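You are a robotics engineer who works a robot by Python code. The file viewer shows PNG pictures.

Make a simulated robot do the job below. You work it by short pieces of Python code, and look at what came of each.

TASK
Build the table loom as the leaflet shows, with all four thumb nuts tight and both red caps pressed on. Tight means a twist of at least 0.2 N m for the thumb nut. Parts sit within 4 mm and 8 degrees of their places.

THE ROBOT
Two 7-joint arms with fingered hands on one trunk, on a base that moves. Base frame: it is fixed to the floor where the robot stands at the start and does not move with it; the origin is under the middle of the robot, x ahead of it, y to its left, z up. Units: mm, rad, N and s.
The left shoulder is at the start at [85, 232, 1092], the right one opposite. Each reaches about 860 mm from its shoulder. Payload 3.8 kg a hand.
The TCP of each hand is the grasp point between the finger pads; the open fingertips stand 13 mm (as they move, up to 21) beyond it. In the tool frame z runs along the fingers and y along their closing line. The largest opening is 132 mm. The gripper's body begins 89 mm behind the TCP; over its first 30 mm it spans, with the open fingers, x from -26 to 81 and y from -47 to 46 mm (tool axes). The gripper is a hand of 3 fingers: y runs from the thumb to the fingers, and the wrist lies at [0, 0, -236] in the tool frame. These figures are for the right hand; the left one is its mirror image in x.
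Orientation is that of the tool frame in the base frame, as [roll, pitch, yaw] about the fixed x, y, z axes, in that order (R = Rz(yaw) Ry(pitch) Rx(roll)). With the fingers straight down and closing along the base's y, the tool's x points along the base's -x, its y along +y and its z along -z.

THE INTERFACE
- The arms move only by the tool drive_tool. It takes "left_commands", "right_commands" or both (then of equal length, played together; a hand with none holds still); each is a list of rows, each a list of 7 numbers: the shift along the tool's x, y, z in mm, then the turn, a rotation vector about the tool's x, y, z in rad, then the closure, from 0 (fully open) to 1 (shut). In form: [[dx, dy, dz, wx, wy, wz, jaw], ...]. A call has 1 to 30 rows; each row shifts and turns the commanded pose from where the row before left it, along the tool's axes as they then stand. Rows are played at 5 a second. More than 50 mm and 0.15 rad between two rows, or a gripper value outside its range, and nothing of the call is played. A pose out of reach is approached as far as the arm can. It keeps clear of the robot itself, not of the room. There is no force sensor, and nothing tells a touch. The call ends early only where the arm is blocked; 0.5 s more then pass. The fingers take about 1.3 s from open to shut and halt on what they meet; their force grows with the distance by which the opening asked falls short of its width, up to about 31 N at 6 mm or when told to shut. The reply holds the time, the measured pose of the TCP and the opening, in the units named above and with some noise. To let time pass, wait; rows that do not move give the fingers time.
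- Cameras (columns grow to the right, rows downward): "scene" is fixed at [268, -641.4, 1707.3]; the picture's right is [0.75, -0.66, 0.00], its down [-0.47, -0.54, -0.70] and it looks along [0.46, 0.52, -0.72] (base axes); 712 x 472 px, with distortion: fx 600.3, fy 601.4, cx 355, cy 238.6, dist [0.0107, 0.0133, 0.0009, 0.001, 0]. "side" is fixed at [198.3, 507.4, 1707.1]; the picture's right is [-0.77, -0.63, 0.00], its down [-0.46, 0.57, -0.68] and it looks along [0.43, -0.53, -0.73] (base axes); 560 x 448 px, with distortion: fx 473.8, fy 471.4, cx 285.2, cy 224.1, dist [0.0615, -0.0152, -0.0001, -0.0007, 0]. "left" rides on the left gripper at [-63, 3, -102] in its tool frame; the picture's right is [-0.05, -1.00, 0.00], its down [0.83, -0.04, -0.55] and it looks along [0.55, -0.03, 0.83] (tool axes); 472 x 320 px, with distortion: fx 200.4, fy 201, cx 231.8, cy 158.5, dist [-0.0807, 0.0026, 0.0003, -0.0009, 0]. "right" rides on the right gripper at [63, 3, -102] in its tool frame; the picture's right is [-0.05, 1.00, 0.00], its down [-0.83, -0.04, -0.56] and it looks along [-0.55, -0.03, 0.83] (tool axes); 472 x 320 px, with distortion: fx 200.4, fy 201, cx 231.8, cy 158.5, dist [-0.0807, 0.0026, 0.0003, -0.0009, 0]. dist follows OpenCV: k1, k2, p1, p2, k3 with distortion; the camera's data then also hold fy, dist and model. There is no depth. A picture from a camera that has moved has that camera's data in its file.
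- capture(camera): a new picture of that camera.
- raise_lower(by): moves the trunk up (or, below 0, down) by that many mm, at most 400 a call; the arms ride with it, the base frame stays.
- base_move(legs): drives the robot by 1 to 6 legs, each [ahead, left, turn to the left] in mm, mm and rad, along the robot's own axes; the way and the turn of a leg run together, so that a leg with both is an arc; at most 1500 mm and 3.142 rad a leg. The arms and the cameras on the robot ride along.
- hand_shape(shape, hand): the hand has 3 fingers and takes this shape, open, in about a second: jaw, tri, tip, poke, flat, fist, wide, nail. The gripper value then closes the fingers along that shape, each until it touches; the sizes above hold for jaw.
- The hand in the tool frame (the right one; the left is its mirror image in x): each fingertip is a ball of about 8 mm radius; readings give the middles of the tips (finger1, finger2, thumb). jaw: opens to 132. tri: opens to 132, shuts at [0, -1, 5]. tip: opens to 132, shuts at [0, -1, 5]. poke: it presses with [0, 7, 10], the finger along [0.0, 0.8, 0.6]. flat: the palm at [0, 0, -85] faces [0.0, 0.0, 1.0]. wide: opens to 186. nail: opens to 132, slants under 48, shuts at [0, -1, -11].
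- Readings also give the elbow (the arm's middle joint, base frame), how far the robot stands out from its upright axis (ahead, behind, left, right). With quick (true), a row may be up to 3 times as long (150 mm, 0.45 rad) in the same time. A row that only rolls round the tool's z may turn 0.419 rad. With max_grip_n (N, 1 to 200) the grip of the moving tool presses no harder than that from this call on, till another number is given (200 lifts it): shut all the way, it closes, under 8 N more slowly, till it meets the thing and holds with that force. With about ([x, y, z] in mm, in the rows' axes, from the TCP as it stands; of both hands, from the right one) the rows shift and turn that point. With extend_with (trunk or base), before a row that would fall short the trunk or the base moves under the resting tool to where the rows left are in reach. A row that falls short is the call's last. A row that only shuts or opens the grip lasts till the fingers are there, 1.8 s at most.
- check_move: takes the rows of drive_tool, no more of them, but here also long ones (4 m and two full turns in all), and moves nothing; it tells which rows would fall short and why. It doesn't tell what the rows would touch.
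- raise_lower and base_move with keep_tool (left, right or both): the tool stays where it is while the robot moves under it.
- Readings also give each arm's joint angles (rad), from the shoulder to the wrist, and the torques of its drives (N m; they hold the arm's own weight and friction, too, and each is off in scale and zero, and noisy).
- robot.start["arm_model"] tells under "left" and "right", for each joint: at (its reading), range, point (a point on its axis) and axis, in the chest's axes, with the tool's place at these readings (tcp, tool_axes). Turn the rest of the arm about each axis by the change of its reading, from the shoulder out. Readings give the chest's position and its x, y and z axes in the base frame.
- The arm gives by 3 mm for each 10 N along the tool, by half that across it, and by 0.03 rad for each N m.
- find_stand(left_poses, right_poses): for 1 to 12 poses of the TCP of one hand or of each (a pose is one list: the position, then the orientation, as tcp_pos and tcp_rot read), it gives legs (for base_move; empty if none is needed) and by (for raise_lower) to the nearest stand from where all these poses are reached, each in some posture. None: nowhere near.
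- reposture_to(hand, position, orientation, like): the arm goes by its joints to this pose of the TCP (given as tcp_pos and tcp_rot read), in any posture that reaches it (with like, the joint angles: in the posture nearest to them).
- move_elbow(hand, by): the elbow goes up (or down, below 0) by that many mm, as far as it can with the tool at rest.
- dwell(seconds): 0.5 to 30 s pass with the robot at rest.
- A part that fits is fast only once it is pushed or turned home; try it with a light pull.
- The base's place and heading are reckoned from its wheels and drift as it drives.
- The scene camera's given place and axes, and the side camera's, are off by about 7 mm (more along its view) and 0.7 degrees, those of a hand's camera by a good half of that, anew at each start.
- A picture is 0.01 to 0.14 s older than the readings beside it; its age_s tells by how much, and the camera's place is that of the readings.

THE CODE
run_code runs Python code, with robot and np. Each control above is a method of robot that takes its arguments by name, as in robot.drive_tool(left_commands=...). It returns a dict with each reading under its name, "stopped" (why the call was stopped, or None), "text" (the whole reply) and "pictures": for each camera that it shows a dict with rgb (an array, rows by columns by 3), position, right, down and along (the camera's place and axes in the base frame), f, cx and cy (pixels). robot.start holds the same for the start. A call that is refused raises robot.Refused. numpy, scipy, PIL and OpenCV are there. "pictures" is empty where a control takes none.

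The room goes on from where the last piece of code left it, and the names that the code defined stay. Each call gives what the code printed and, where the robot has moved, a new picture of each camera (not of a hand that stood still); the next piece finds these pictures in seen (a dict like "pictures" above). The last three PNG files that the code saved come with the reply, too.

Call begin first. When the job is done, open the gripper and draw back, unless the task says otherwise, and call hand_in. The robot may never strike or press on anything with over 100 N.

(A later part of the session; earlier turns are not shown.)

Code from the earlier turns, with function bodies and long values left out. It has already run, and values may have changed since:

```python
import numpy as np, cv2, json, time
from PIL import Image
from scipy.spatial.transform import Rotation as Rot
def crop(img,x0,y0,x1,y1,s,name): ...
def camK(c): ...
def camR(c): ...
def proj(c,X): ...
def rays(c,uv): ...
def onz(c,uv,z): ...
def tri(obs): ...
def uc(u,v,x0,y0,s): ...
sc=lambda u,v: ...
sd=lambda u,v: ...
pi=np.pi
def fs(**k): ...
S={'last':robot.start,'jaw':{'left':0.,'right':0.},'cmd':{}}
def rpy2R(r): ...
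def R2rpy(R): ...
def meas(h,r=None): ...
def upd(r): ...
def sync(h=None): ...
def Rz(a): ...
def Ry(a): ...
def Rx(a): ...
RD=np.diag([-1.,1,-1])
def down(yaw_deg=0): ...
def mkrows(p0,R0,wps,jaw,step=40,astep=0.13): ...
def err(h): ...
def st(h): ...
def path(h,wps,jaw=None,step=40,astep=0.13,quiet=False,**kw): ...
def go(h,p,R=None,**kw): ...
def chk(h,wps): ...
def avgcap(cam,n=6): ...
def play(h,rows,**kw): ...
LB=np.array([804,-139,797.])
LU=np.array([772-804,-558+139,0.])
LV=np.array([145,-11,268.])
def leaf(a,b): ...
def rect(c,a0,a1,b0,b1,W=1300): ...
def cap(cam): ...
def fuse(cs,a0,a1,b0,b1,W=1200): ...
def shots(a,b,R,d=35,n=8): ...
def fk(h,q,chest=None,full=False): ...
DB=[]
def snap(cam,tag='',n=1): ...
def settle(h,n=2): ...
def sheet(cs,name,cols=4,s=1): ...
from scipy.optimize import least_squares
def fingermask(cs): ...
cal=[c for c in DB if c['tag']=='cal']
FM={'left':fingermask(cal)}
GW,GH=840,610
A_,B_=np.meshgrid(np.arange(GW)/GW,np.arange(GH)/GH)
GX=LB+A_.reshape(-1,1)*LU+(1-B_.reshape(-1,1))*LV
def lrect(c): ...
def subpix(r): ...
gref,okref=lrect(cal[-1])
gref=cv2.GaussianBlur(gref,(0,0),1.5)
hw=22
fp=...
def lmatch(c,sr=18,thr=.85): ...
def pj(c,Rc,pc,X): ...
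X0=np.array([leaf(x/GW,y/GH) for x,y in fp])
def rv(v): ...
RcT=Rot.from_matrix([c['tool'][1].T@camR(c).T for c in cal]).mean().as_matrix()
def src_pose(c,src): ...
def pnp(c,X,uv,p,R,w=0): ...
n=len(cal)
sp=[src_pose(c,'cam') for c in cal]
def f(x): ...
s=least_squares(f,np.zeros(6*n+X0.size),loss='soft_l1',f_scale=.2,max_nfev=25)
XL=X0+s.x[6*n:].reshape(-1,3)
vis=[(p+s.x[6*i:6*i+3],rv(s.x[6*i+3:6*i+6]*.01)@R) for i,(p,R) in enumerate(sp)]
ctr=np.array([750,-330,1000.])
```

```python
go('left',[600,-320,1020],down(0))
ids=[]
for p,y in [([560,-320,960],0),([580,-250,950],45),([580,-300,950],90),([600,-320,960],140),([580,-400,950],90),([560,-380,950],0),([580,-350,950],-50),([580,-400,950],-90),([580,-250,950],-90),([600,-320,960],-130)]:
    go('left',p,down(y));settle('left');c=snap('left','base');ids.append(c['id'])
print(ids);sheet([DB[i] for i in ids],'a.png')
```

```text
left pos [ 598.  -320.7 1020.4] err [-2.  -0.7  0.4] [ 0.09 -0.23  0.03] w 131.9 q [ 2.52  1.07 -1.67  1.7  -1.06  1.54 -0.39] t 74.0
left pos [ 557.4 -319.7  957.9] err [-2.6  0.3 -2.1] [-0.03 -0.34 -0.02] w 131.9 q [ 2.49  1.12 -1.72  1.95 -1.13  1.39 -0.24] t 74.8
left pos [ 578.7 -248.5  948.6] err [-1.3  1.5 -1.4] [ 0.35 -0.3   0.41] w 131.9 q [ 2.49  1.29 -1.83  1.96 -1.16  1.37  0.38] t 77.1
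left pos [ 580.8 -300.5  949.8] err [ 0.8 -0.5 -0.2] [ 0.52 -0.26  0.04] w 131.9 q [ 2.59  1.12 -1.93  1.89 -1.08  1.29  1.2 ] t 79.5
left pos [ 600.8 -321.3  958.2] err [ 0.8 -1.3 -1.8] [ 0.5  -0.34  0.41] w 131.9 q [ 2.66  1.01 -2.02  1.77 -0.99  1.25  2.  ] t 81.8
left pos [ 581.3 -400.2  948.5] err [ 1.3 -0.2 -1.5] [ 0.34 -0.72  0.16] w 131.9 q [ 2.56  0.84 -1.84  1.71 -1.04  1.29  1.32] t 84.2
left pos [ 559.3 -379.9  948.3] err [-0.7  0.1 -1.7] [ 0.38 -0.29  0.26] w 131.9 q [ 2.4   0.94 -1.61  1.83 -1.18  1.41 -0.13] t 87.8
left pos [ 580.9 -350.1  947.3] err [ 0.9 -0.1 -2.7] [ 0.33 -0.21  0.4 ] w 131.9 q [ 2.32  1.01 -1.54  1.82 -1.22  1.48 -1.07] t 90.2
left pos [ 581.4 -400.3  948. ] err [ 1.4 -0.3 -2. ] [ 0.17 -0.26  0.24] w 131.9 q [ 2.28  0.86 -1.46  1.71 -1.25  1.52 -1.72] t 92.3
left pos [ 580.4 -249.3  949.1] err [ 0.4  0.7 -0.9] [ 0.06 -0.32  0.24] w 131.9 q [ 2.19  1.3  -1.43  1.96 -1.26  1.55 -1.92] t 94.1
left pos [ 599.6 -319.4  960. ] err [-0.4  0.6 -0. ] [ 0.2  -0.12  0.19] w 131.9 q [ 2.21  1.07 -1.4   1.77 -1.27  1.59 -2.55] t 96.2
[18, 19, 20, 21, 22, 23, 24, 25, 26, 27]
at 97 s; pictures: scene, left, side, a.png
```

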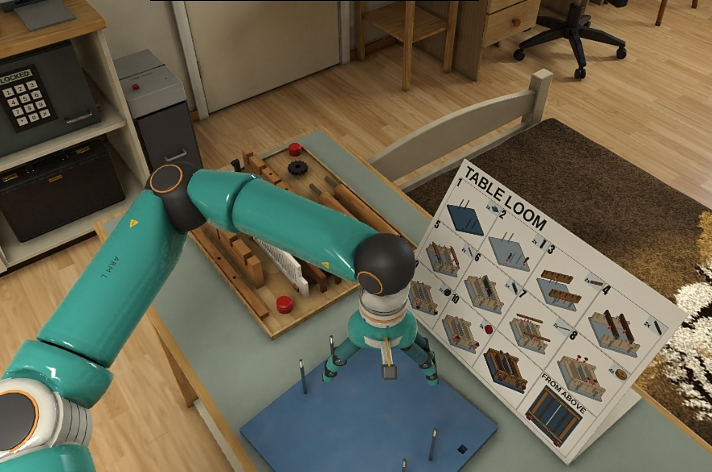

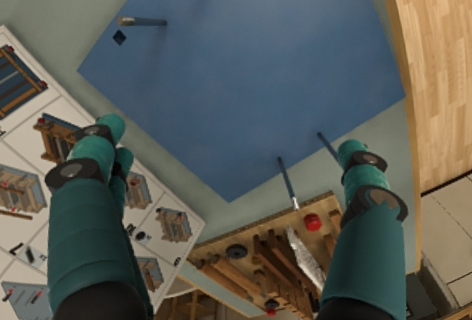

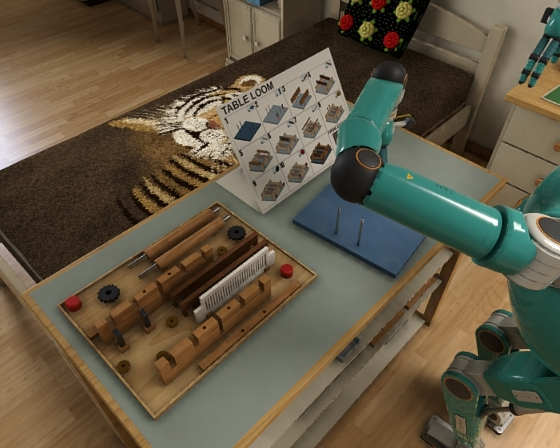

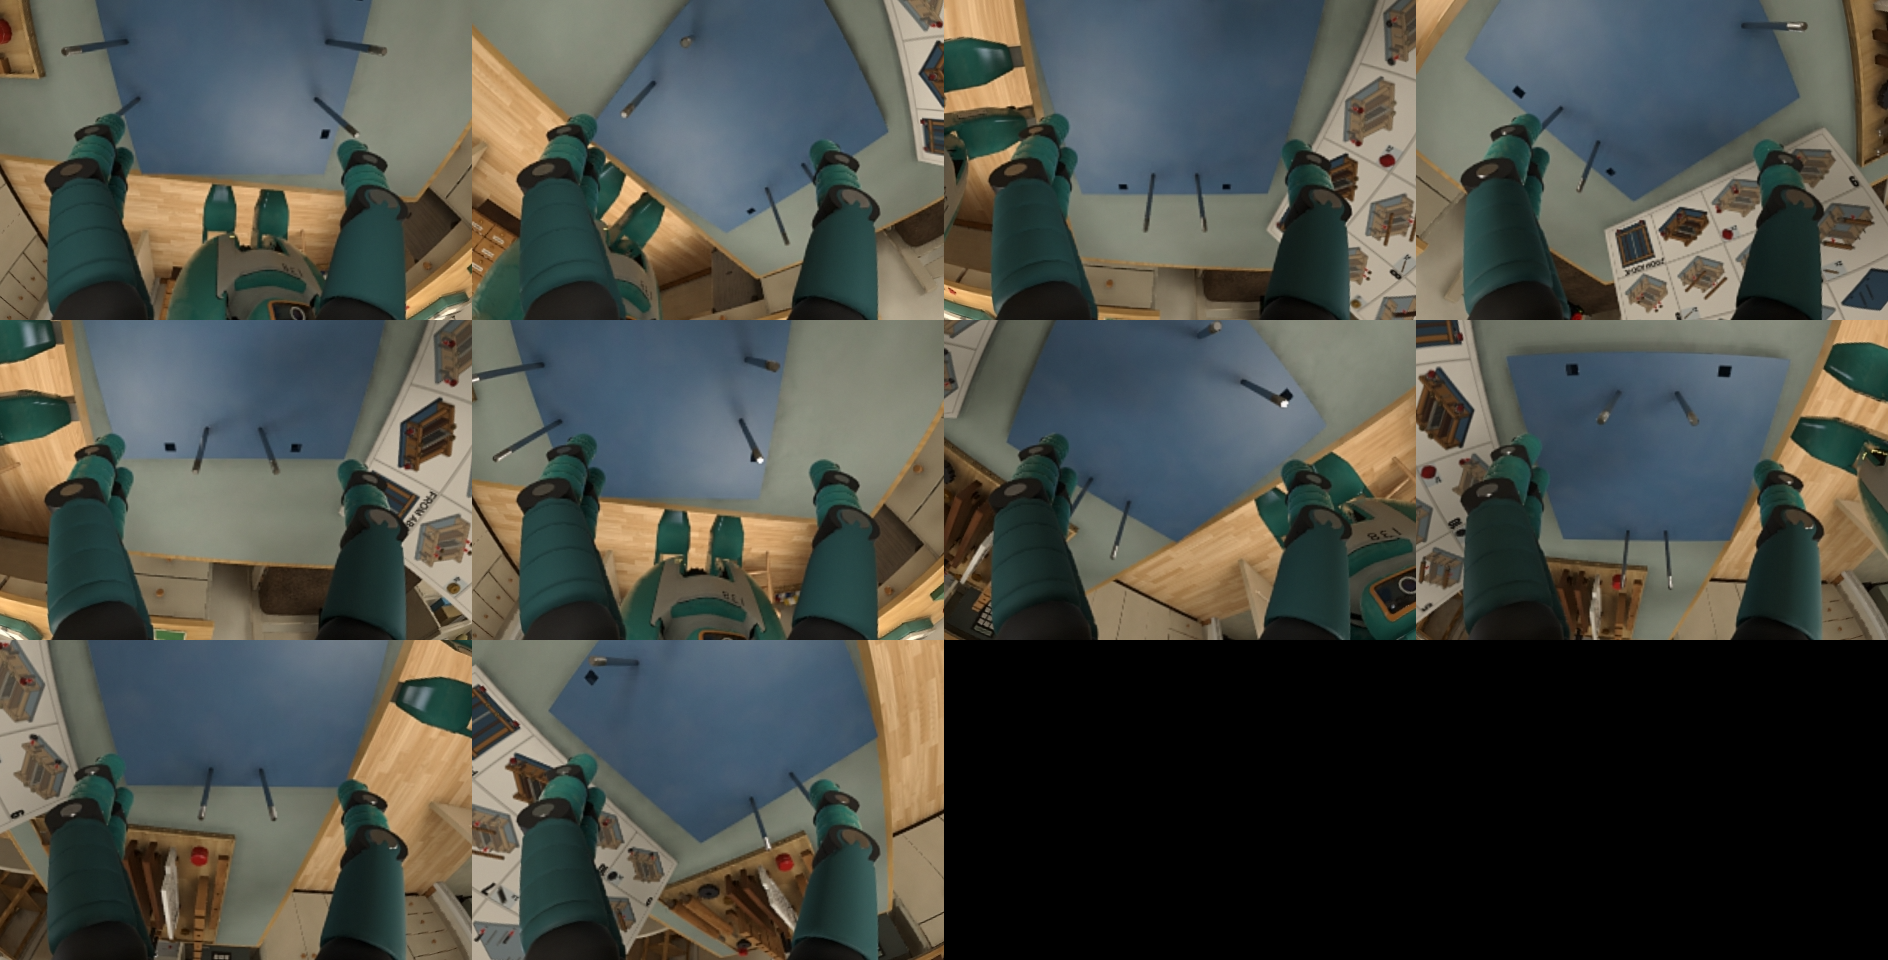

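```python
HE={'left':np.array([-1,.2,-.7,-.25,-.41,.66]),'right':np.zeros(6)}
CT={'left':(np.array([-63.,3,-102]),RcT)}
Mx=np.diag([-1.,1,1]); CT['right']=(np.array([63.,3,-102]),Mx@RcT@np.diag([-1.,1,1]))
def rawcam(c):
    # fused nominal camera pose from the stated camera pose and the tool pose
    if 'tool' not in c: return np.array(c['position']),camR(c).T
    t,Rc=CT[c['cam']];p,R=c['tool']
    return .6*np.array(c['position'])+.4*(p+R@t),Rot.from_matrix([camR(c).T,R@Rc]).mean().as_matrix()
def setcam(c,p,R):
    d=dict(c);d['position']=p;d['right'],d['down'],d['along']=R.T;return d
def cc(c,he=None):
    p,R=rawcam(c)
    if c['cam'] in HE:
        he=HE[c['cam']] if he is None else he
        p,R=p+R@he[:3],R@rv(he[3:]*.01)
    return setcam(c,p,R)
D=lambda i:cc(DB[i])
print('holeF',tri([(D(25),(156,50)),(D(22),(296,128)),(D(27),(119,38))]))
print('holeN',tri([(D(25),(308,51)),(D(22),(169,127)),(D(18),(325,134))]))
print('cFR',tri([(D(25),(91,37)),(D(27),(77,71)),(D(21),(217,200))]))
print('cFL',tri([(D(25),(147,219)),(D(27),(229,202)),(D(21),(383,97))]))
print('cNL',tri([(D(24),(230,222)),(D(27),(406,97)),(D(18),(142,175))]))
print('cNR',tri([(D(25),(372,38)),(D(21),(50,59)),(D(23),(287,179))]))
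print('tipRF',tri([(D(25),(186,100)),(D(22),(275,151)),(D(27),(121,21))]))
print('tipRN',tri([(D(25),(279,102)),(D(22),(195,151)),(D(23),(288,139))]))
print('tipLF',tri([(D(26),(202,179)),(D(25),(208,266)),(D(18),(64,51))]))
print('tipLN',tri([(D(26),(273,180)),(D(25),(254,268)),(D(23),(24,138))]))
crop(DB[25]['rgb'],80,20,390,130,5,'a.png')
crop(DB[26]['rgb'],170,110,310,200,9,'b.png')
```

```text
holeF (array([ 663.86, -440.02,  819.82]), [[-0.4, 0.2], [-0.2, -0.4], [-0.4, -0.5]])
holeN (array([ 504.17, -447.53,  819.27]), [[0.3, -0.1], [0.7, 0.6], [-0.8, 0.3]])
cFR (array([ 733.89, -452.71,  816.89]), [[-0.2, 0.1], [0.4, -0.5], [0.2, 0.2]])
cFL (array([ 721.82, -170.25,  819.45]), [[0.5, -0.3], [-0.4, 0.7], [-0.2, -0.2]])
cNL (array([ 430.7 , -187.15,  827.13]), [[2.2, 1.5], [-2.1, 0.5], [-1.1, -1.4]])
cNR (array([ 437.09, -466.79,  817.8 ]), [[0.3, 0.3], [-1.8, 0.0], [-0.4, -1.3]])
tipRF (array([ 614.79, -418.58,  914.59]), [[-0.7, 0.3], [0.0, -0.3], [-0.1, -1.1]])
tipRN (array([ 551.21, -421.67,  915.61]), [[-1.0, -0.9], [0.0, 0.7], [-1.4, 0.8]])
tipLF (array([ 605.09, -197.05,  913.34]), [[0.5, -0.8], [-1.2, -0.3], [-1.0, 2.1]])
tipLN (array([ 542.43, -201.2 ,  915.68]), [[0.0, -0.9], [-0.1, -0.8], [-2.1, 0.9]])
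at 97 s; pictures: a.png, b.png
```

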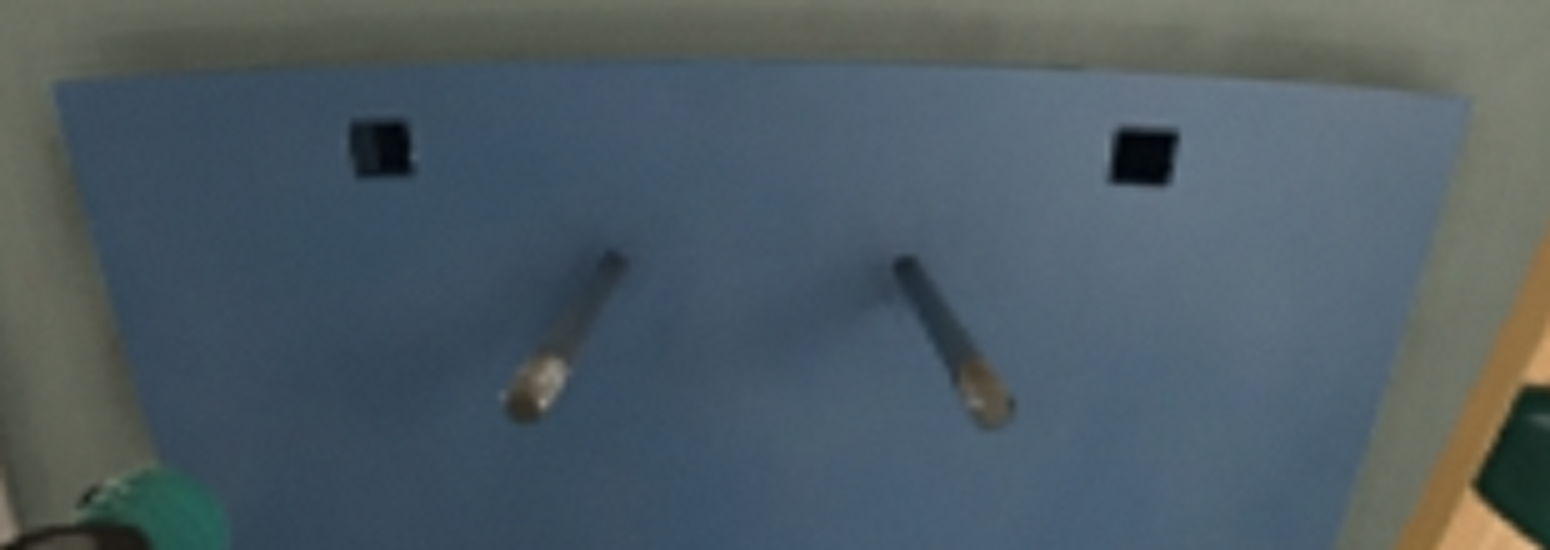

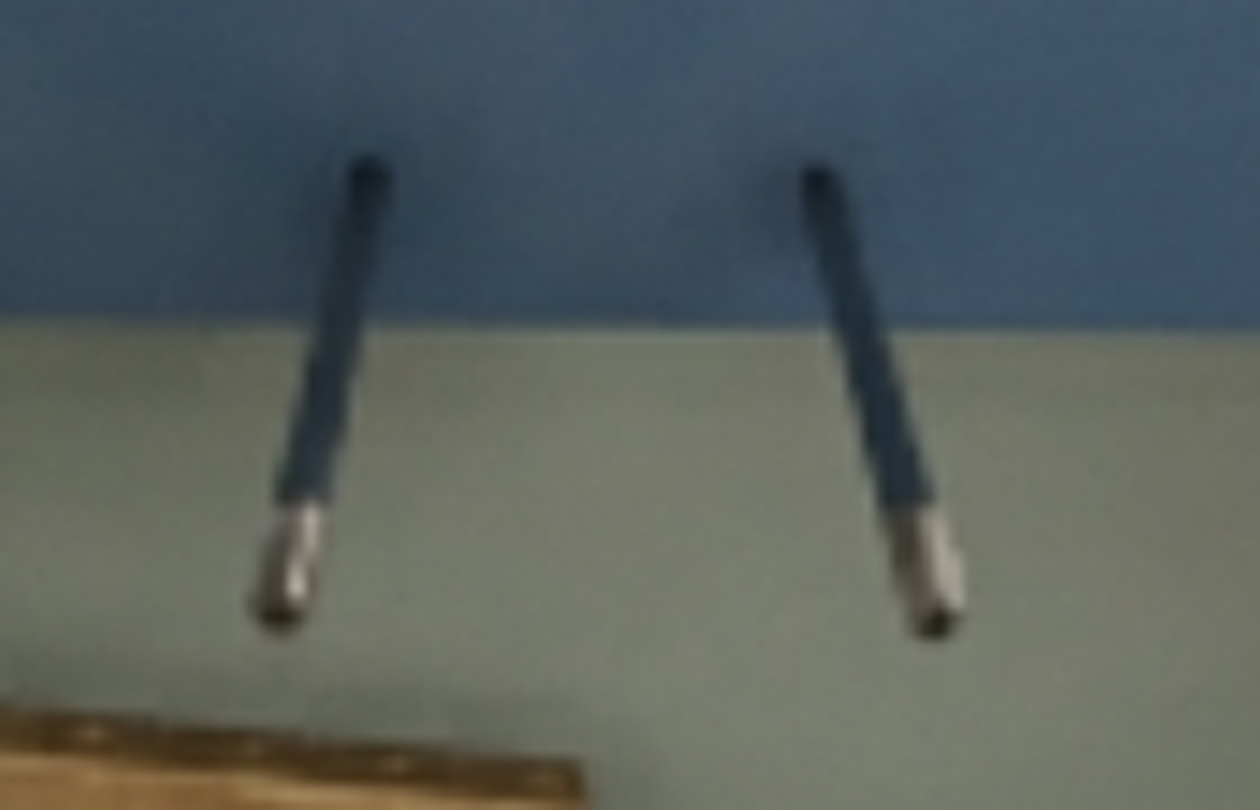

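```python
from scipy.ndimage import map_coordinates
A3=lambda *a:np.array(a,float)
def T4(p,R=None):
    T=np.eye(4);T[:3,3]=p
    if R is not None:T[:3,:3]=R
    return T
def ap(T,X): return np.asarray(X,float)@T[:3,:3].T+T[:3,3]
class M:
    def __init__(s): s.e=[];s.s=[]
    def seg(s,T,A,B,n=None,w=1): s.e.append(('seg',ap(T,A),ap(T,B),n,w))
    def poly(s,T,pts,n=None,closed=True,w=1):
        for i in range(len(pts)-(0 if closed else 1)): s.seg(T,pts[i],pts[(i+1)%len(pts)],n,w)
    def circ(s,T,C,ax,r,n=14,w=1):
        ax=A3(*ax);u=np.cross(ax,[.31,.57,.76]);u/=np.linalg.norm(u);v=np.cross(ax,u)
        s.e.append(('circ',ap(T,C),T[:3,:3]@u*r,T[:3,:3]@v*r,n,w))
    def sil(s,T,A,B,r,n=8,w=1): s.e.append(('sil',ap(T,A),ap(T,B),r,n,w))
    def sbox(s,T,lo,hi): s.s.append(('box',T,A3(*lo),A3(*hi)))
    def scyl(s,T,A,B,r): s.s.append(('cyl',ap(T,A),ap(T,B),r))
    def cyl(s,T,A,B,r,n=8,ends=(1,1),nc=14,w=1):
        s.sil(T,A,B,r,n,w);s.scyl(T,A,B,r);ax=A3(*B)-A3(*A);ax/=np.linalg.norm(ax)
        if ends[0]:s.circ(T,A,ax,r,nc,w)
        if ends[1]:s.circ(T,B,ax,r,nc,w)
    def box(s,T,lo,hi,bottom=True):
        s.sbox(T,lo,hi);q=[(lo[0],lo[1]),(hi[0],lo[1]),(hi[0],hi[1]),(lo[0],hi[1])]
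        s.poly(T,[(*a,hi[2]) for a in q])
        if bottom:s.poly(T,[(*a,lo[2]) for a in q])
        for a in q:s.seg(T,(*a,lo[2]),(*a,hi[2]))
    def prism(s,T,prof,t,skip=()):  # profile in (x,z), extruded +-t/2 along y
        for i in range(len(prof)):
            if i in skip: continue
            a,b=prof[i],prof[(i+1)%len(prof)]
            for y in(-t/2,t/2): s.seg(T,(a[0],y,a[1]),(b[0],y,b[1]))
        for x,z in prof:s.seg(T,(x,-t/2,z),(x,t/2,z))
def counts(m): return [ (e[3] or int(np.clip(np.linalg.norm(e[2]-e[1])/3.5,2,24))) if e[0]=='seg' else e[4] for e in m.e]
def samples(m,pc,cn):
    Xs=[];Ts=[];Ws=[]
    for e,n in zip(m.e,cn):
        if e[0]=='seg':
            t=(np.arange(n)+1)/(n+1);d=e[2]-e[1];Xs.append(e[1]+t[:,None]*d);Ts.append(np.tile(d/(np.linalg.norm(d)+1e-9),(n,1)));Ws+=[e[-1]]*n
        elif e[0]=='circ':
            a=np.arange(n)*2*pi/n;Xs.append(e[1]+np.outer(np.cos(a),e[2])+np.outer(np.sin(a),e[3]));Ts.append((np.outer(-np.sin(a),e[2])+np.outer(np.cos(a),e[3]))/np.linalg.norm(e[2]));Ws+=[e[-1]]*n
        else:
            t=(np.arange(n)+1)/(n+1);d=e[2]-e[1];u=d/np.linalg.norm(d);v=pc-e[1];v=v-u*(v@u);L=np.linalg.norm(v);v/=L;w=np.array([u[1]*v[2]-u[2]*v[1],u[2]*v[0]-u[0]*v[2],u[0]*v[1]-u[1]*v[0]]);k=min(e[3]/L,.99)
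            for sg in(1,-1): Xs.append(e[1]+t[:,None]*d+e[3]*(k*v+sg*np.sqrt(1-k*k)*w));Ts.append(np.tile(u,(n,1)));Ws+=[e[-1]]*n
    return np.vstack(Xs),np.vstack(Ts),np.array(Ws,float)
def visible(m,pc,X,eps=.25):
    vis=np.ones(len(X),bool);Dv=X-pc
    with np.errstate(all='ignore'):
      for s in m.s:
        if s[0]=='box':
            R=s[1][:3,:3];o=(pc-s[1][:3,3])@R;d=Dv@R
            t1=(s[2]+eps-o)/d;t2=(s[3]-eps-o)/d;a=np.minimum(t1,t2).max(1);b=np.maximum(t1,t2).min(1)
        else:
            u=s[2]-s[1];L=np.linalg.norm(u);u=u/L;o=pc-s[1];oz=o@u;dz=Dv@u;op=o-oz*u;dp=Dv-np.outer(dz,u)
            qa=(dp*dp).sum(1);qb=dp@op;qc=op@op-(s[3]-eps)**2;ds=np.sqrt(qb*qb-qa*qc)
            t1=(eps-oz)/dz;t2=(L-eps-oz)/dz
            a=np.maximum((-qb-ds)/qa,np.minimum(t1,t2));b=np.minimum((-qb+ds)/qa,np.maximum(t1,t2))
        vis&=~((a<b)&(a<1)&(b>0))
    return vis
def tealmask(c):
    if '_fm' not in c:
        x=cv2.GaussianBlur(c['rgb'],(0,0),1).astype(float)+4
        m=((x[...,1]>1.4*x[...,0])&(x[...,1]>.93*x[...,2])).astype(np.uint8)
        m=cv2.morphologyEx(m,cv2.MORPH_OPEN,np.ones((4,4),np.uint8))
        k=31 if c['cam'] in('left','right') else 9
        m=cv2.morphologyEx(m,cv2.MORPH_CLOSE,np.ones((k,5),np.uint8))
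        c['_fm']=cv2.dilate(m,np.ones((7,7),np.uint8))
    return c['_fm']
def edgefind(c,uv,nrm,sr,thr):
    if '_f' not in c: c['_f']=[cv2.GaussianBlur(c['rgb'][...,k].astype(np.float32),(0,0),.5) for k in range(3)]
    st_=.25;o=np.arange(-sr-1,sr+1.01,st_);tg=np.c_[-nrm[:,1],nrm[:,0]]
    Pp=uv[:,None,None,:]+o[None,:,None,None]*nrm[:,None,None,:]+np.array([-1,0,1.])[None,None,:,None]*tg[:,None,None,:]
    N=len(uv);mx=Pp[...,0].reshape(N,-1).astype(np.float32);my=Pp[...,1].reshape(N,-1).astype(np.float32)
    pr=np.stack([cv2.remap(f,mx,my,cv2.INTER_CUBIC,borderMode=cv2.BORDER_REPLICATE).reshape(N,-1,3).mean(2) for f in c['_f']],-1)
    g=np.linalg.norm(pr[:,4:]-pr[:,:-4],axis=2);oo=o[2:-2]
    pk=np.zeros_like(g,bool);pk[:,1:-1]=(g[:,1:-1]>=g[:,:-2])&(g[:,1:-1]>g[:,2:])
    sc_=np.where(pk,np.sqrt(g)*np.exp(-.5*(oo/(sr*.7))**2),0);i=sc_.argmax(1).clip(1,g.shape[1]-2);k=np.arange(N)
    den=g[k,i-1]-2*g[k,i]+g[k,i+1];d=oo[i]+st_*np.clip(.5*(g[k,i-1]-g[k,i+1])/np.minimum(den,-1e-6),-1,1)
    return d,(sc_[k,i]>0)&(g[k,i]>thr),g[k,i]
def inimg(c,R,p,X):
    Y=(X-p)@R;uv=pj(c,R.T,p,X);h,w=c['rgb'].shape[:2]
    return uv,(Y[:,2]>10)&(np.hypot(Y[:,0],Y[:,1])<1.8*Y[:,2])&(uv[:,0]>3)&(uv[:,0]<w-4)&(uv[:,1]>3)&(uv[:,1]<h-4)
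def fit(mf,par,free,cams,srs=(4,2.5,1.5,1.5),thr=5,sig=(.55,.0013),prior=None,quiet=False,he=None,ws=.35):
    # free: names; cams get 6 pose corrections with a prior. Gauss-Newton with robust weights.
    par=dict(par);nf=len(free);nc=len(cams);nh=6 if he else 0
    x=np.r_[[par[k] for k in free],np.zeros(6*nc+nh)];x0=x.copy()
    base=[(np.array(c['position']),camR(c).T) for c in cams]
    mk=lambda x:mf({**par,**dict(zip(free,x[:nf]))})
    def cp(x,i):
        p,R=base[i];d=x[nf+6*i:nf+6*i+6]
        if he and cams[i]['cam']==he: hh=x[-6:];p,R=p+R@hh[:3],R@rv(hh[3:]*.01)
        return p+d[:3],rv(d[3:]*.01)@R
    pw=np.zeros(len(x))
    for j,k in enumerate(free): pw[j]=1/(prior or {}).get(k,30)
    for i,c in enumerate(cams):
        sg=c.get('sig',sig);pw[nf+6*i:nf+6*i+6]=[1/sg[0]]*3+[.01/sg[1]]*3
    if he:pw[-6:]=1/3
    cn=counts(mk(x))
    for sr in srs:
        m=mk(x);ms=[]
        for j in range(nf): y=x.copy();y[j]+=.02;ms.append(mk(y))
        rows=[];res=[];wts=[];info=[]
        for i,c in enumerate(cams):
            p,R=cp(x,i);X,Tn,W=samples(m,p,cn);uv,ok=inimg(c,R,p,X);ok&=visible(m,p,X)&(W>0)
            k=np.where(ok)[0]
            if len(k): k=k[tealmask(c)[uv[k,1].round().astype(int),uv[k,0].round().astype(int)]==0]
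            if len(k)==0: info.append(0);continue
            tg=pj(c,R.T,p,X[k]+Tn[k]*.1)-uv[k];tg/=np.linalg.norm(tg,axis=1,keepdims=True)+1e-12;nr=np.c_[tg[:,1],-tg[:,0]]
            d,g,gm=edgefind(c,uv[k],nr,sr,thr);k=k[g];nr=nr[g];d=d[g];info.append(len(k))
            if len(k)==0: continue
            J=np.zeros((len(k),len(x)))
            for j in range(nf): J[:,j]=((pj(c,R.T,p,samples(ms[j],p,cn)[0][k])-uv[k])*nr).sum(1)/.02
            for j in list(range(nf+6*i,nf+6*i+6))+list(range(len(x)-nh,len(x))):
                y=x.copy();y[j]+=.01;p2,R2=cp(y,i);J[:,j]=((pj(c,R2.T,p2,X[k])-uv[k])*nr).sum(1)/.01
            rows.append(J);res.append(d);wts.append(W[k]*np.minimum(1,gm[g]/20))
        J=np.vstack(rows);d=np.concatenate(res);W=np.concatenate(wts);dx=np.zeros(len(x))
        for it in range(8):
            r=d-J@dx;cs_=max(.35,sr/4) if it>1 else sr;w=W/(1+(r/cs_)**2)/ws**2/3
            Hs=(J*w[:,None]).T@J+np.diag(pw**2);dx=np.linalg.solve(Hs,(J*w[:,None]).T@d-pw**2*(x-x0))
        x=x+dx
    sd=np.sqrt(np.diag(np.linalg.inv(Hs)));par.update(zip(free,map(float,x[:nf])))
    if not quiet:
        print(' '.join(f'{k}={x[j]:.2f}({sd[j]:.2f})' for j,k in enumerate(free)),'| med',np.round(np.median(abs(r)),2),info)
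        if he:print('he',x[-6:],sd[-6:])
    par['_dx']=x[nf:]
    return par,[setcam(c,*cp(x,i)) for i,c in enumerate(cams)]
def overlay(c,m,box=None,s=4,pad=15,draw=True,gam=.8,size=None):
    p=np.array(c['position']);R=camR(c).T;X,Tn,W=samples(m,p,[max(n*2,6) for n in counts(m)]);uv,ok=inimg(c,R,p,X);ok&=visible(m,p,X);uv=uv[ok]
    h,w=c['rgb'].shape[:2]
    if box is None:
        box=(0,0,w,h) if len(uv)==0 else (max(0,int(uv[:,0].min()-pad)),max(0,int(uv[:,1].min()-pad)),min(w,int(uv[:,0].max()+pad)),min(h,int(uv[:,1].max()+pad)))
    x0,y0,x1,y1=box
    if size: s=min(size[0]/(x1-x0),size[1]/(y1-y0))
    im=cv2.resize((255*(c['rgb'][y0:y1,x0:x1]/255.)**gam).astype(np.uint8),None,fx=s,fy=s,interpolation=cv2.INTER_CUBIC)
    if draw:
        for u,v in uv: cv2.circle(im,(int(((u-x0+.5)*s-.5)*16),int(((v-y0+.5)*s-.5)*16)),14,(0,255,0),-1,cv2.LINE_AA,4)
    if size:
        o=np.zeros((size[1],size[0],3),np.uint8);im=im[:size[1],:size[0]];o[:im.shape[0],:im.shape[1]]=im;im=o
    return im
def save(im,name='a.png'): Image.fromarray(im).save(name)
def TP(p,pre=''): return T4([p[pre+'x'],p[pre+'y'],p[pre+'z']],Rz(np.radians(p[pre+'a']))@Ry(np.radians(p.get(pre+'ry',0)))@Rx(np.radians(p.get(pre+'rx',0))))
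def m_base(p,m=None):
    m=m or M();T=TP(p)
    m.sbox(T,(-p['L'],-p['Wr'],-16),(p['L'],p['Wl'],0))
    m.poly(T,[(-p['L'],-p['Wr'],0),(p['L'],-p['Wr'],0),(p['L'],p['Wl'],0),(-p['L'],p['Wl'],0)],n=30)
    for a in(-1,1):
        for b in(-1,1):
            m.cyl(T,(a*p['su'],b*p['sv'],0),(a*p['su'],b*p['sv'],p['sh']),p['sr'],n=12,ends=(0,1),nc=8)
        h=p['hs']/2;u=a*p['hu'];v=-p['hv'];g=p['ht']/2
        m.poly(T,[(u-h,v-g,0),(u+h,v-g,0),(u+h,v+g,0),(u-h,v+g,0)],n=3)
    return m
pb=dict(x=578.5,y=-309.5,z=819,a=2.6,L=150,Wl=133,Wr=150,su=32,sv=110.5,sh=96,sr=3,hu=80,hv=134,hs=11,ht=11)
t0=time.time()
pb,cs=fit(m_base,pb,list(pb),[D(i) for i in range(18,28)],srs=(6,4,2.5,1.5,1.5),he='left');print(time.time()-t0)
sheet([overlay(cs[i],m_base(pb),size=(900,600)) for i in(0,4,7,8)],'a.png',2)
```

```text
x=578.99(0.21) y=-310.37(0.22) z=818.99(3.13) a=2.35(0.20) L=149.38(0.58) Wl=134.26(0.53) Wr=149.67(0.57) su=31.97(0.12) sv=109.94(0.40) sh=96.79(0.46) sr=2.82(0.03) hu=79.92(0.33) hv=133.75(0.51) hs=12.94(0.23) ht=10.58(0.22) | med 0.18 [191, 209, 157, 176, 142, 182, 195, 250, 120, 169]
he [-0.12  0.25  0.15 -0.02 -0.06 -0.07] [0.31 1.68 2.48 0.07 0.21 0.3 ]
2.124849557876587
at 97 s; pictures: a.png
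```

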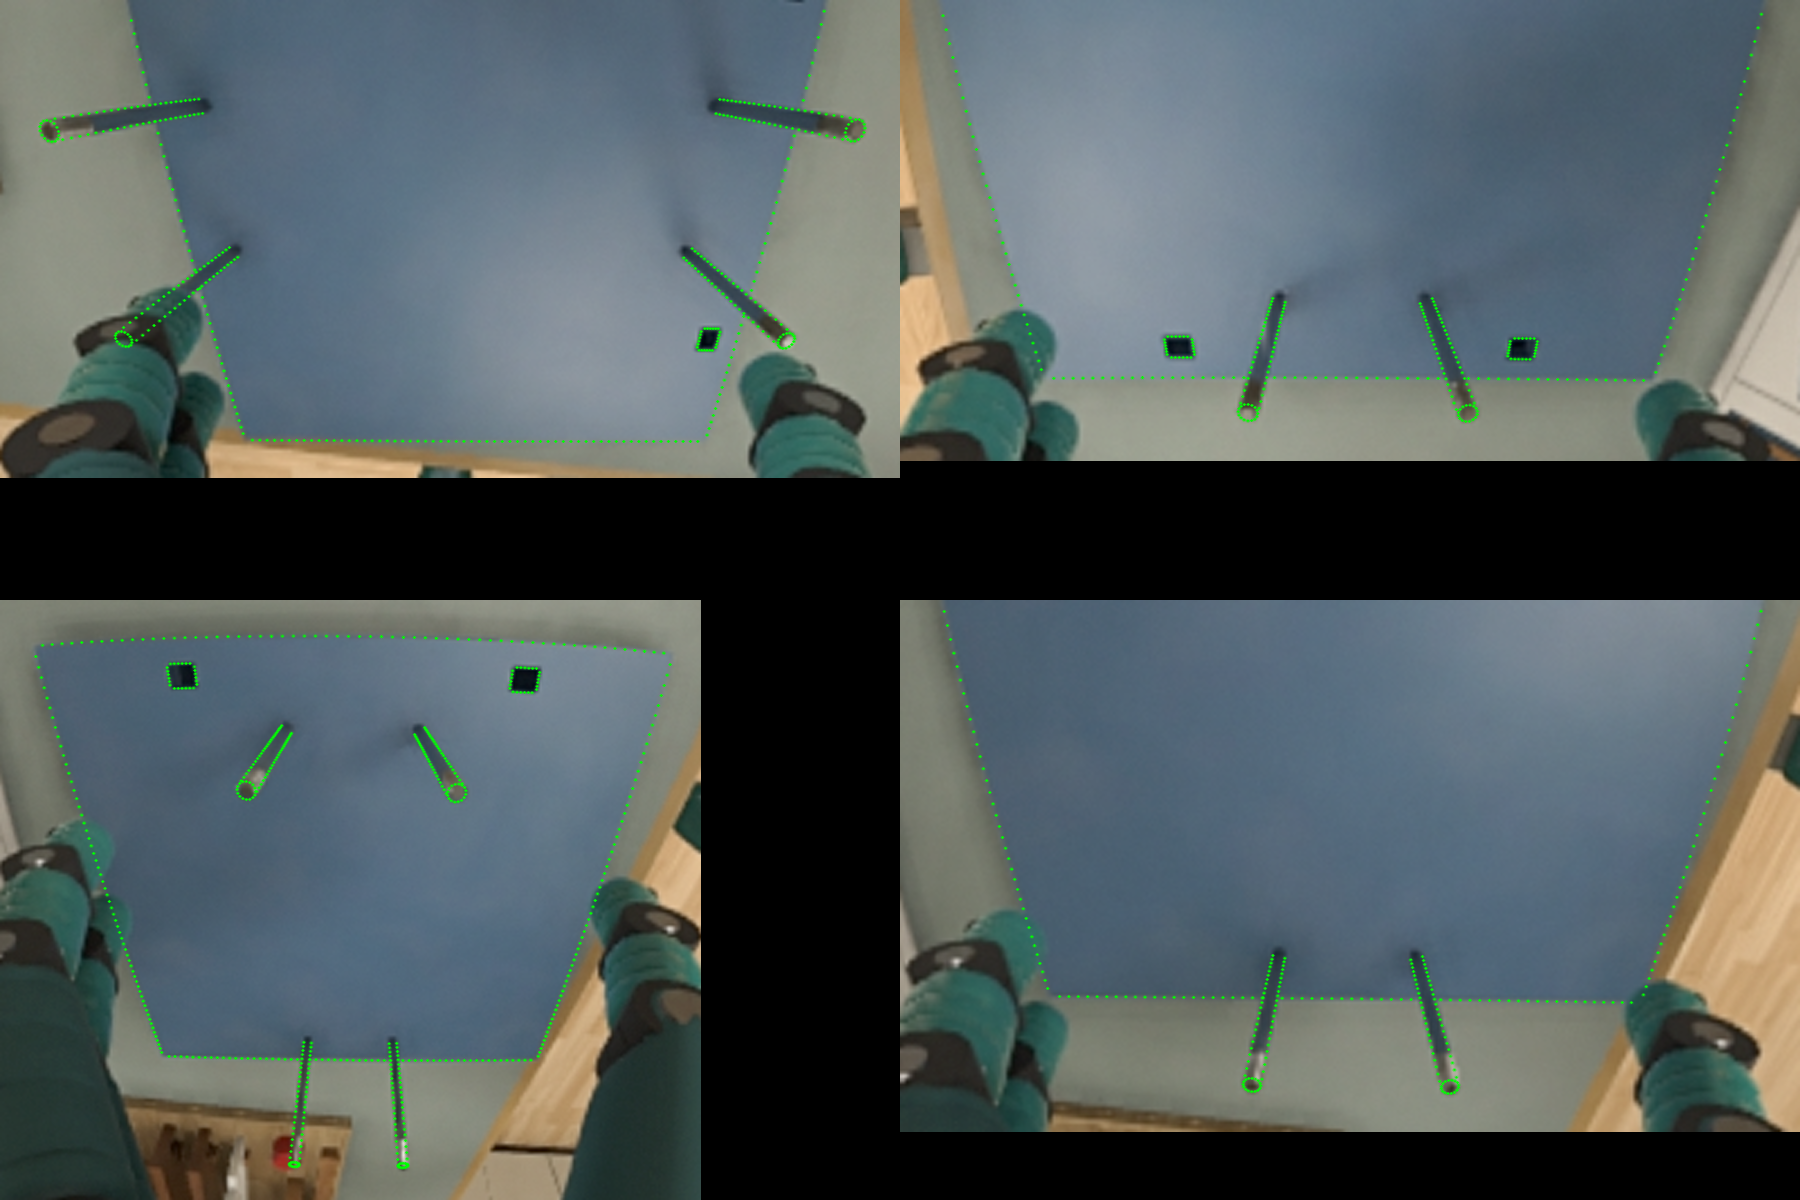

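```python
HE['left']=HE['left']+pb['_dx'][-6:]*np.array([1,1,0,1,1,1])
pb.update(L=149.5,Wl=134.3,Wr=149.7,su=32,sv=110,hu=80,hv=134)
pb,cs=fit(m_base,pb,['x','y','z','a','sh'],[D(i) for i in range(18,28)],srs=(2,1.5,1.5))
print(tri([(D(25),(380,112)),(D(22),(70,88))]),tri([(D(26),(398,50)),(D(20),(70,60))]))
fs(left_poses=[[790,300,850,pi,0,pi],[730,366,820,pi,0,pi],[890,60,840,pi,0,pi],[500,-445,900,pi,0,pi],[690,-310,900,pi,0,pi],[470,-310,900,pi,0,pi]])
go('left',[520,-60,1060],down(-90))
cS=snap('scene','s1',6);cD=snap('side','s1',6)
FIX={}
for c in(cS,cD):
    c=dict(c);c['sig']=(10,.015)
    m=lmatch(c,sr=20,thr=.7);print(len(m))
    if len(m)>5:
        p,R,e=pnp(c,XL[m[:,0].astype(int)],m[:,1:],c['position'],camR(c).T,w=.03);print(p-c['position'],e);c=setcam(c,p,R)
    FIX[c['cam']]=c
sheet([overlay(FIX[k],m_base(pb),size=(900,700)) for k in FIX],'a.png',2)
```

```text
x=579.00(0.19) y=-310.35(0.20) z=818.97(0.19) a=2.35(0.03) sh=96.71(0.15) | med 0.18 [191, 209, 157, 176, 142, 183, 196, 250, 120, 170]
(array([ 408.58, -393.91,  839.7 ]), [[2.4, 0.6], [2.6, -0.5]]) (array([ 175.75, -304.44,  530.92]), [[0.0, 0.0], [0.0, -0.0]])
legs: [[0.0, 375.0, 0.0], [0.0, 0.0, -1.047]]
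by: 0.0
left pos [ 516.8  -60.7 1060.4] err [-3.2 -0.7  0.4] [ 0.06 -0.21 -0.05] w 131.9 q [ 2.29  1.84 -1.28  1.98 -1.1   1.9  -2.32] t 98.7
94
[ 0.01 -8.77 10.68] 0.34966881597868577
89
[-3.85 -1.67 -1.35] 0.15559554439610987
at 99 s; pictures: scene, left, side, a.png
```

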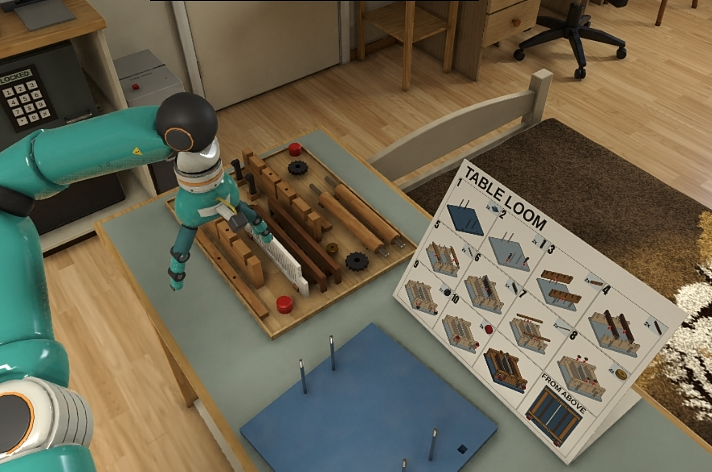

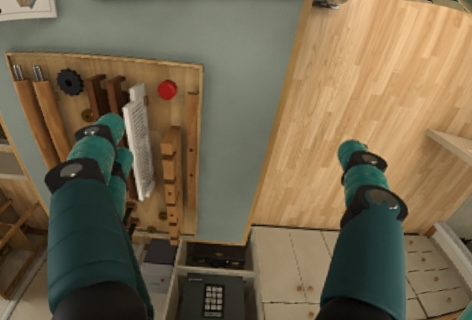

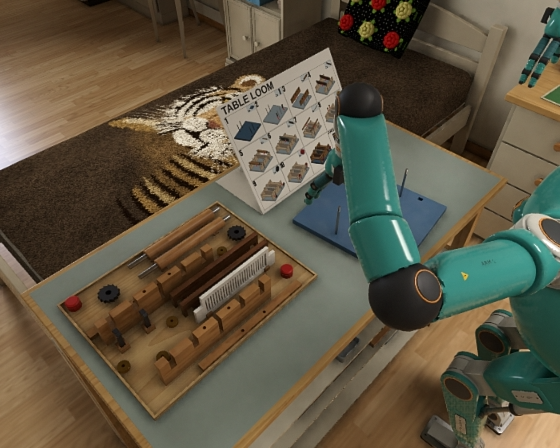

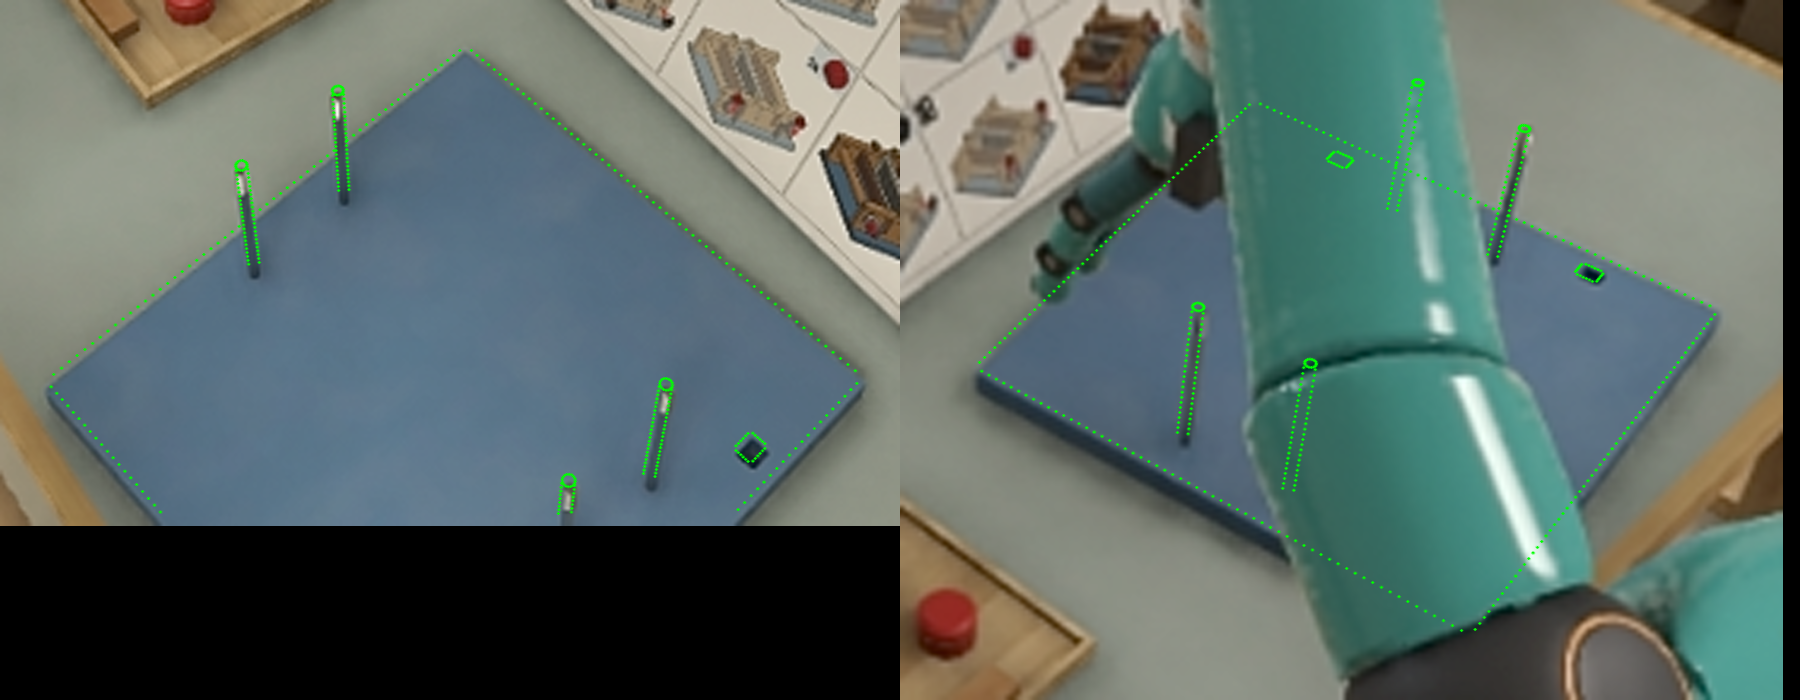

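```python
r=upd(robot.base_move(legs=[[17,244,0],[0,0,-0.514]])); sync(); S['stand']=2; print(r['text'])
for p in ([790,300,860],[730,366,830],[900,60,850],[895,279,830],[930,340,830]): chk('left',[(p,down(-4))])
chk('left',[([580,-200,950],down(-90)),([500,-445,880],down(-90))])
chk('left',[([580,-200,950],down(0)),([690,-310,880],down(0)),([470,-310,880],down(0))])
```

```text
clock: 102.8
left_tcp_pos: [663.9, -72.6, 1059.5]
left_tcp_rot: [3.14, -0.004, 1.057]
left_gripper_width: 131.9
left_shape: jaw
left_fingertips: [[-12.0, 73.6, 5.1], [11.8, 73.8, 5.1], [0.0, -75.1, 3.7]]
left_joint angles: [2.283, 1.84, -1.279, 1.979, -1.1, 1.902, -2.314]
left_joint torques: [7.37, -0.16, 4.68, -1.66, -0.06, -0.15, -0.06]
left_elbow: [575.0, 190.8, 1185.6]
right_tcp_pos: [223.4, -613.2, 1099.5]
right_tcp_rot: [3.137, 0.002, 2.528]
right_gripper_width: 132.0
right_shape: jaw
right_fingertips: [[12.3, 73.9, 5.5], [-12.2, 73.8, 4.5], [0.1, -75.4, 4.2]]
right_joint angles: [2.222, 1.819, -0.991, 2.068, 2.22, -2.014, -0.621]
right_joint torques: [7.54, -2.33, 3.91, -3.16, -0.07, -0.35, -0.03]
right_elbow: [-33.8, -676.8, 1190.0]
trunk travel left (down, up): [-374.0, 107.0]
robot x, y, heading: [133.9, -149.6, -0.614]
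stands out: [474.0, 280.0, 603.0, 598.0]
chest position: [167.7, -172.6, 1073.4]
chest axes: [[0.7305, -0.5122, -0.4518], [0.5742, 0.8187, 0.0001], [0.3698, -0.2595, 0.8921]]
every row is in reach
left fingertips at the last pose, as now bent (base frame): [[807.0, 374.0, 856.0], [783.0, 375.0, 856.0], [785.0, 226.0, 857.0]]
every row is in reach
left fingertips at the last pose, as now bent (base frame): [[747.0, 440.0, 826.0], [723.0, 441.0, 826.0], [725.0, 292.0, 827.0]]
every row is in reach
left fingertips at the last pose, as now bent (base frame): [[917.0, 134.0, 846.0], [893.0, 135.0, 846.0], [895.0, -14.0, 847.0]]
every row is in reach
left fingertips at the last pose, as now bent (base frame): [[912.0, 353.0, 826.0], [888.0, 354.0, 826.0], [890.0, 205.0, 827.0]]
left hand would fall short: row 1 (row 1: the arm is stretched; short by 74.0 mm and 0.279 rad; no clear posture reaches the last pose from here; it does with the base 141.0 mm ahead and 141.0 to the left; it does with the tool turned by [0.349, -0.401, 0.0] rad about the base axes; with extend_with the robot looks for a place from which the rows are in reach)
left fingertips at the last pose, as now bent (base frame): [[947.0, 414.0, 826.0], [923.0, 415.0, 826.0], [925.0, 266.0, 827.0]]
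every row is in reach
left fingertips at the last pose, as now bent (base frame): [[574.0, -457.0, 875.0], [574.0, -433.0, 875.0], [425.0, -445.0, 875.0]]
every row is in reach
left fingertips at the last pose, as now bent (base frame): [[482.0, -236.0, 875.0], [458.0, -236.0, 875.0], [470.0, -385.0, 875.0]]
at 103 s; pictures: scene, right, left, side
```

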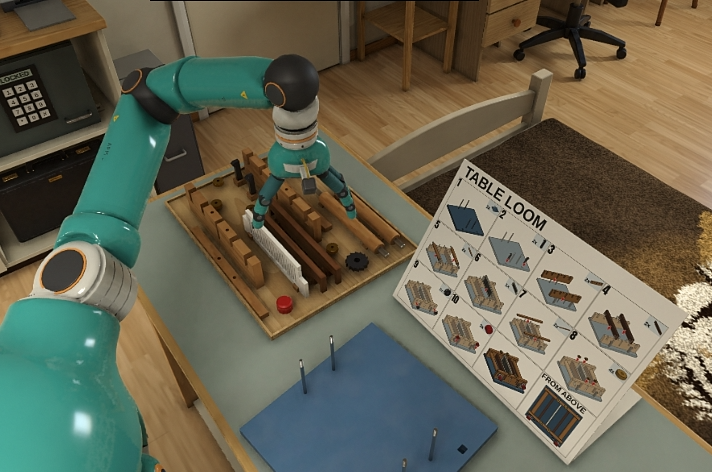

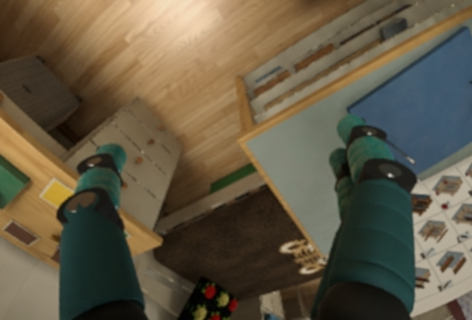

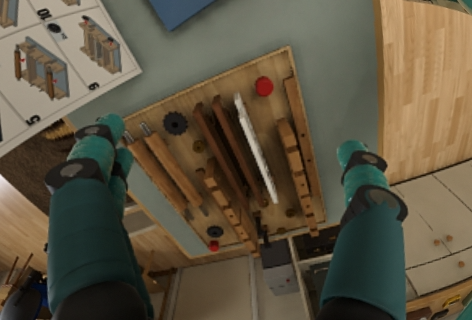

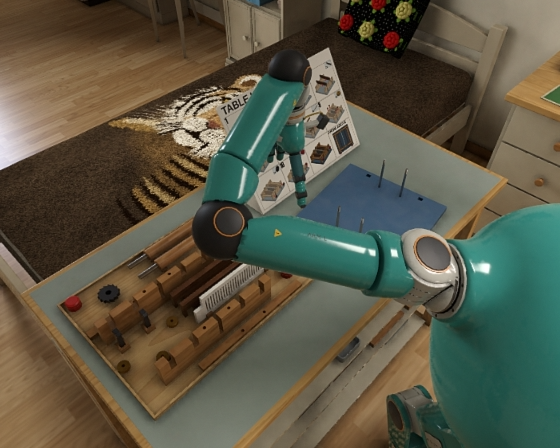

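```python
def learn(h,al=.25):
    p,R=meas(h);pc,Rc=S['cmd'][h]
    S['cmd'][h]=(pc+al*(p-pc),Rot.from_rotvec(al*Rot.from_matrix(R@Rc.T).as_rotvec()).as_matrix()@Rc)
def look(h,p,R,tag='',n=1):
    go(h,p,R,quiet=True);settle(h,1);c=snap(h,tag,n);learn(h);return c['id']
ids=[]
for p,y in [([650,30,930],-94),([740,30,930],-94),([830,60,930],-94),([800,220,930],-94),([680,230,930],-94),([680,220,930],-4),([790,260,930],-4),([840,120,930],-4),([700,60,930],-4),([700,60,930],86),([820,60,930],86),([740,250,930],86),([720,290,930],160),([680,120,930],160),([800,80,930],160),([820,220,930],160)]:
    ids.append(look('left',p,down(y),'tray'))
print(ids);st('left');sheet([DB[i] for i in ids],'a.png')
```

```text
[30, 31, 32, 33, 34, 35, 36, 37, 38, 39, 40, 41, 42, 43, 44, 45]
left pos [820.1 221.  930.9] err [0.07 0.75 0.67] [-0.05 -0.07 -0.08] w 131.9 q [ 1.46  2.1  -1.29  1.26 -1.11  1.46  1.37] t 133.2
at 133 s; pictures: scene, left, side, a.png
```

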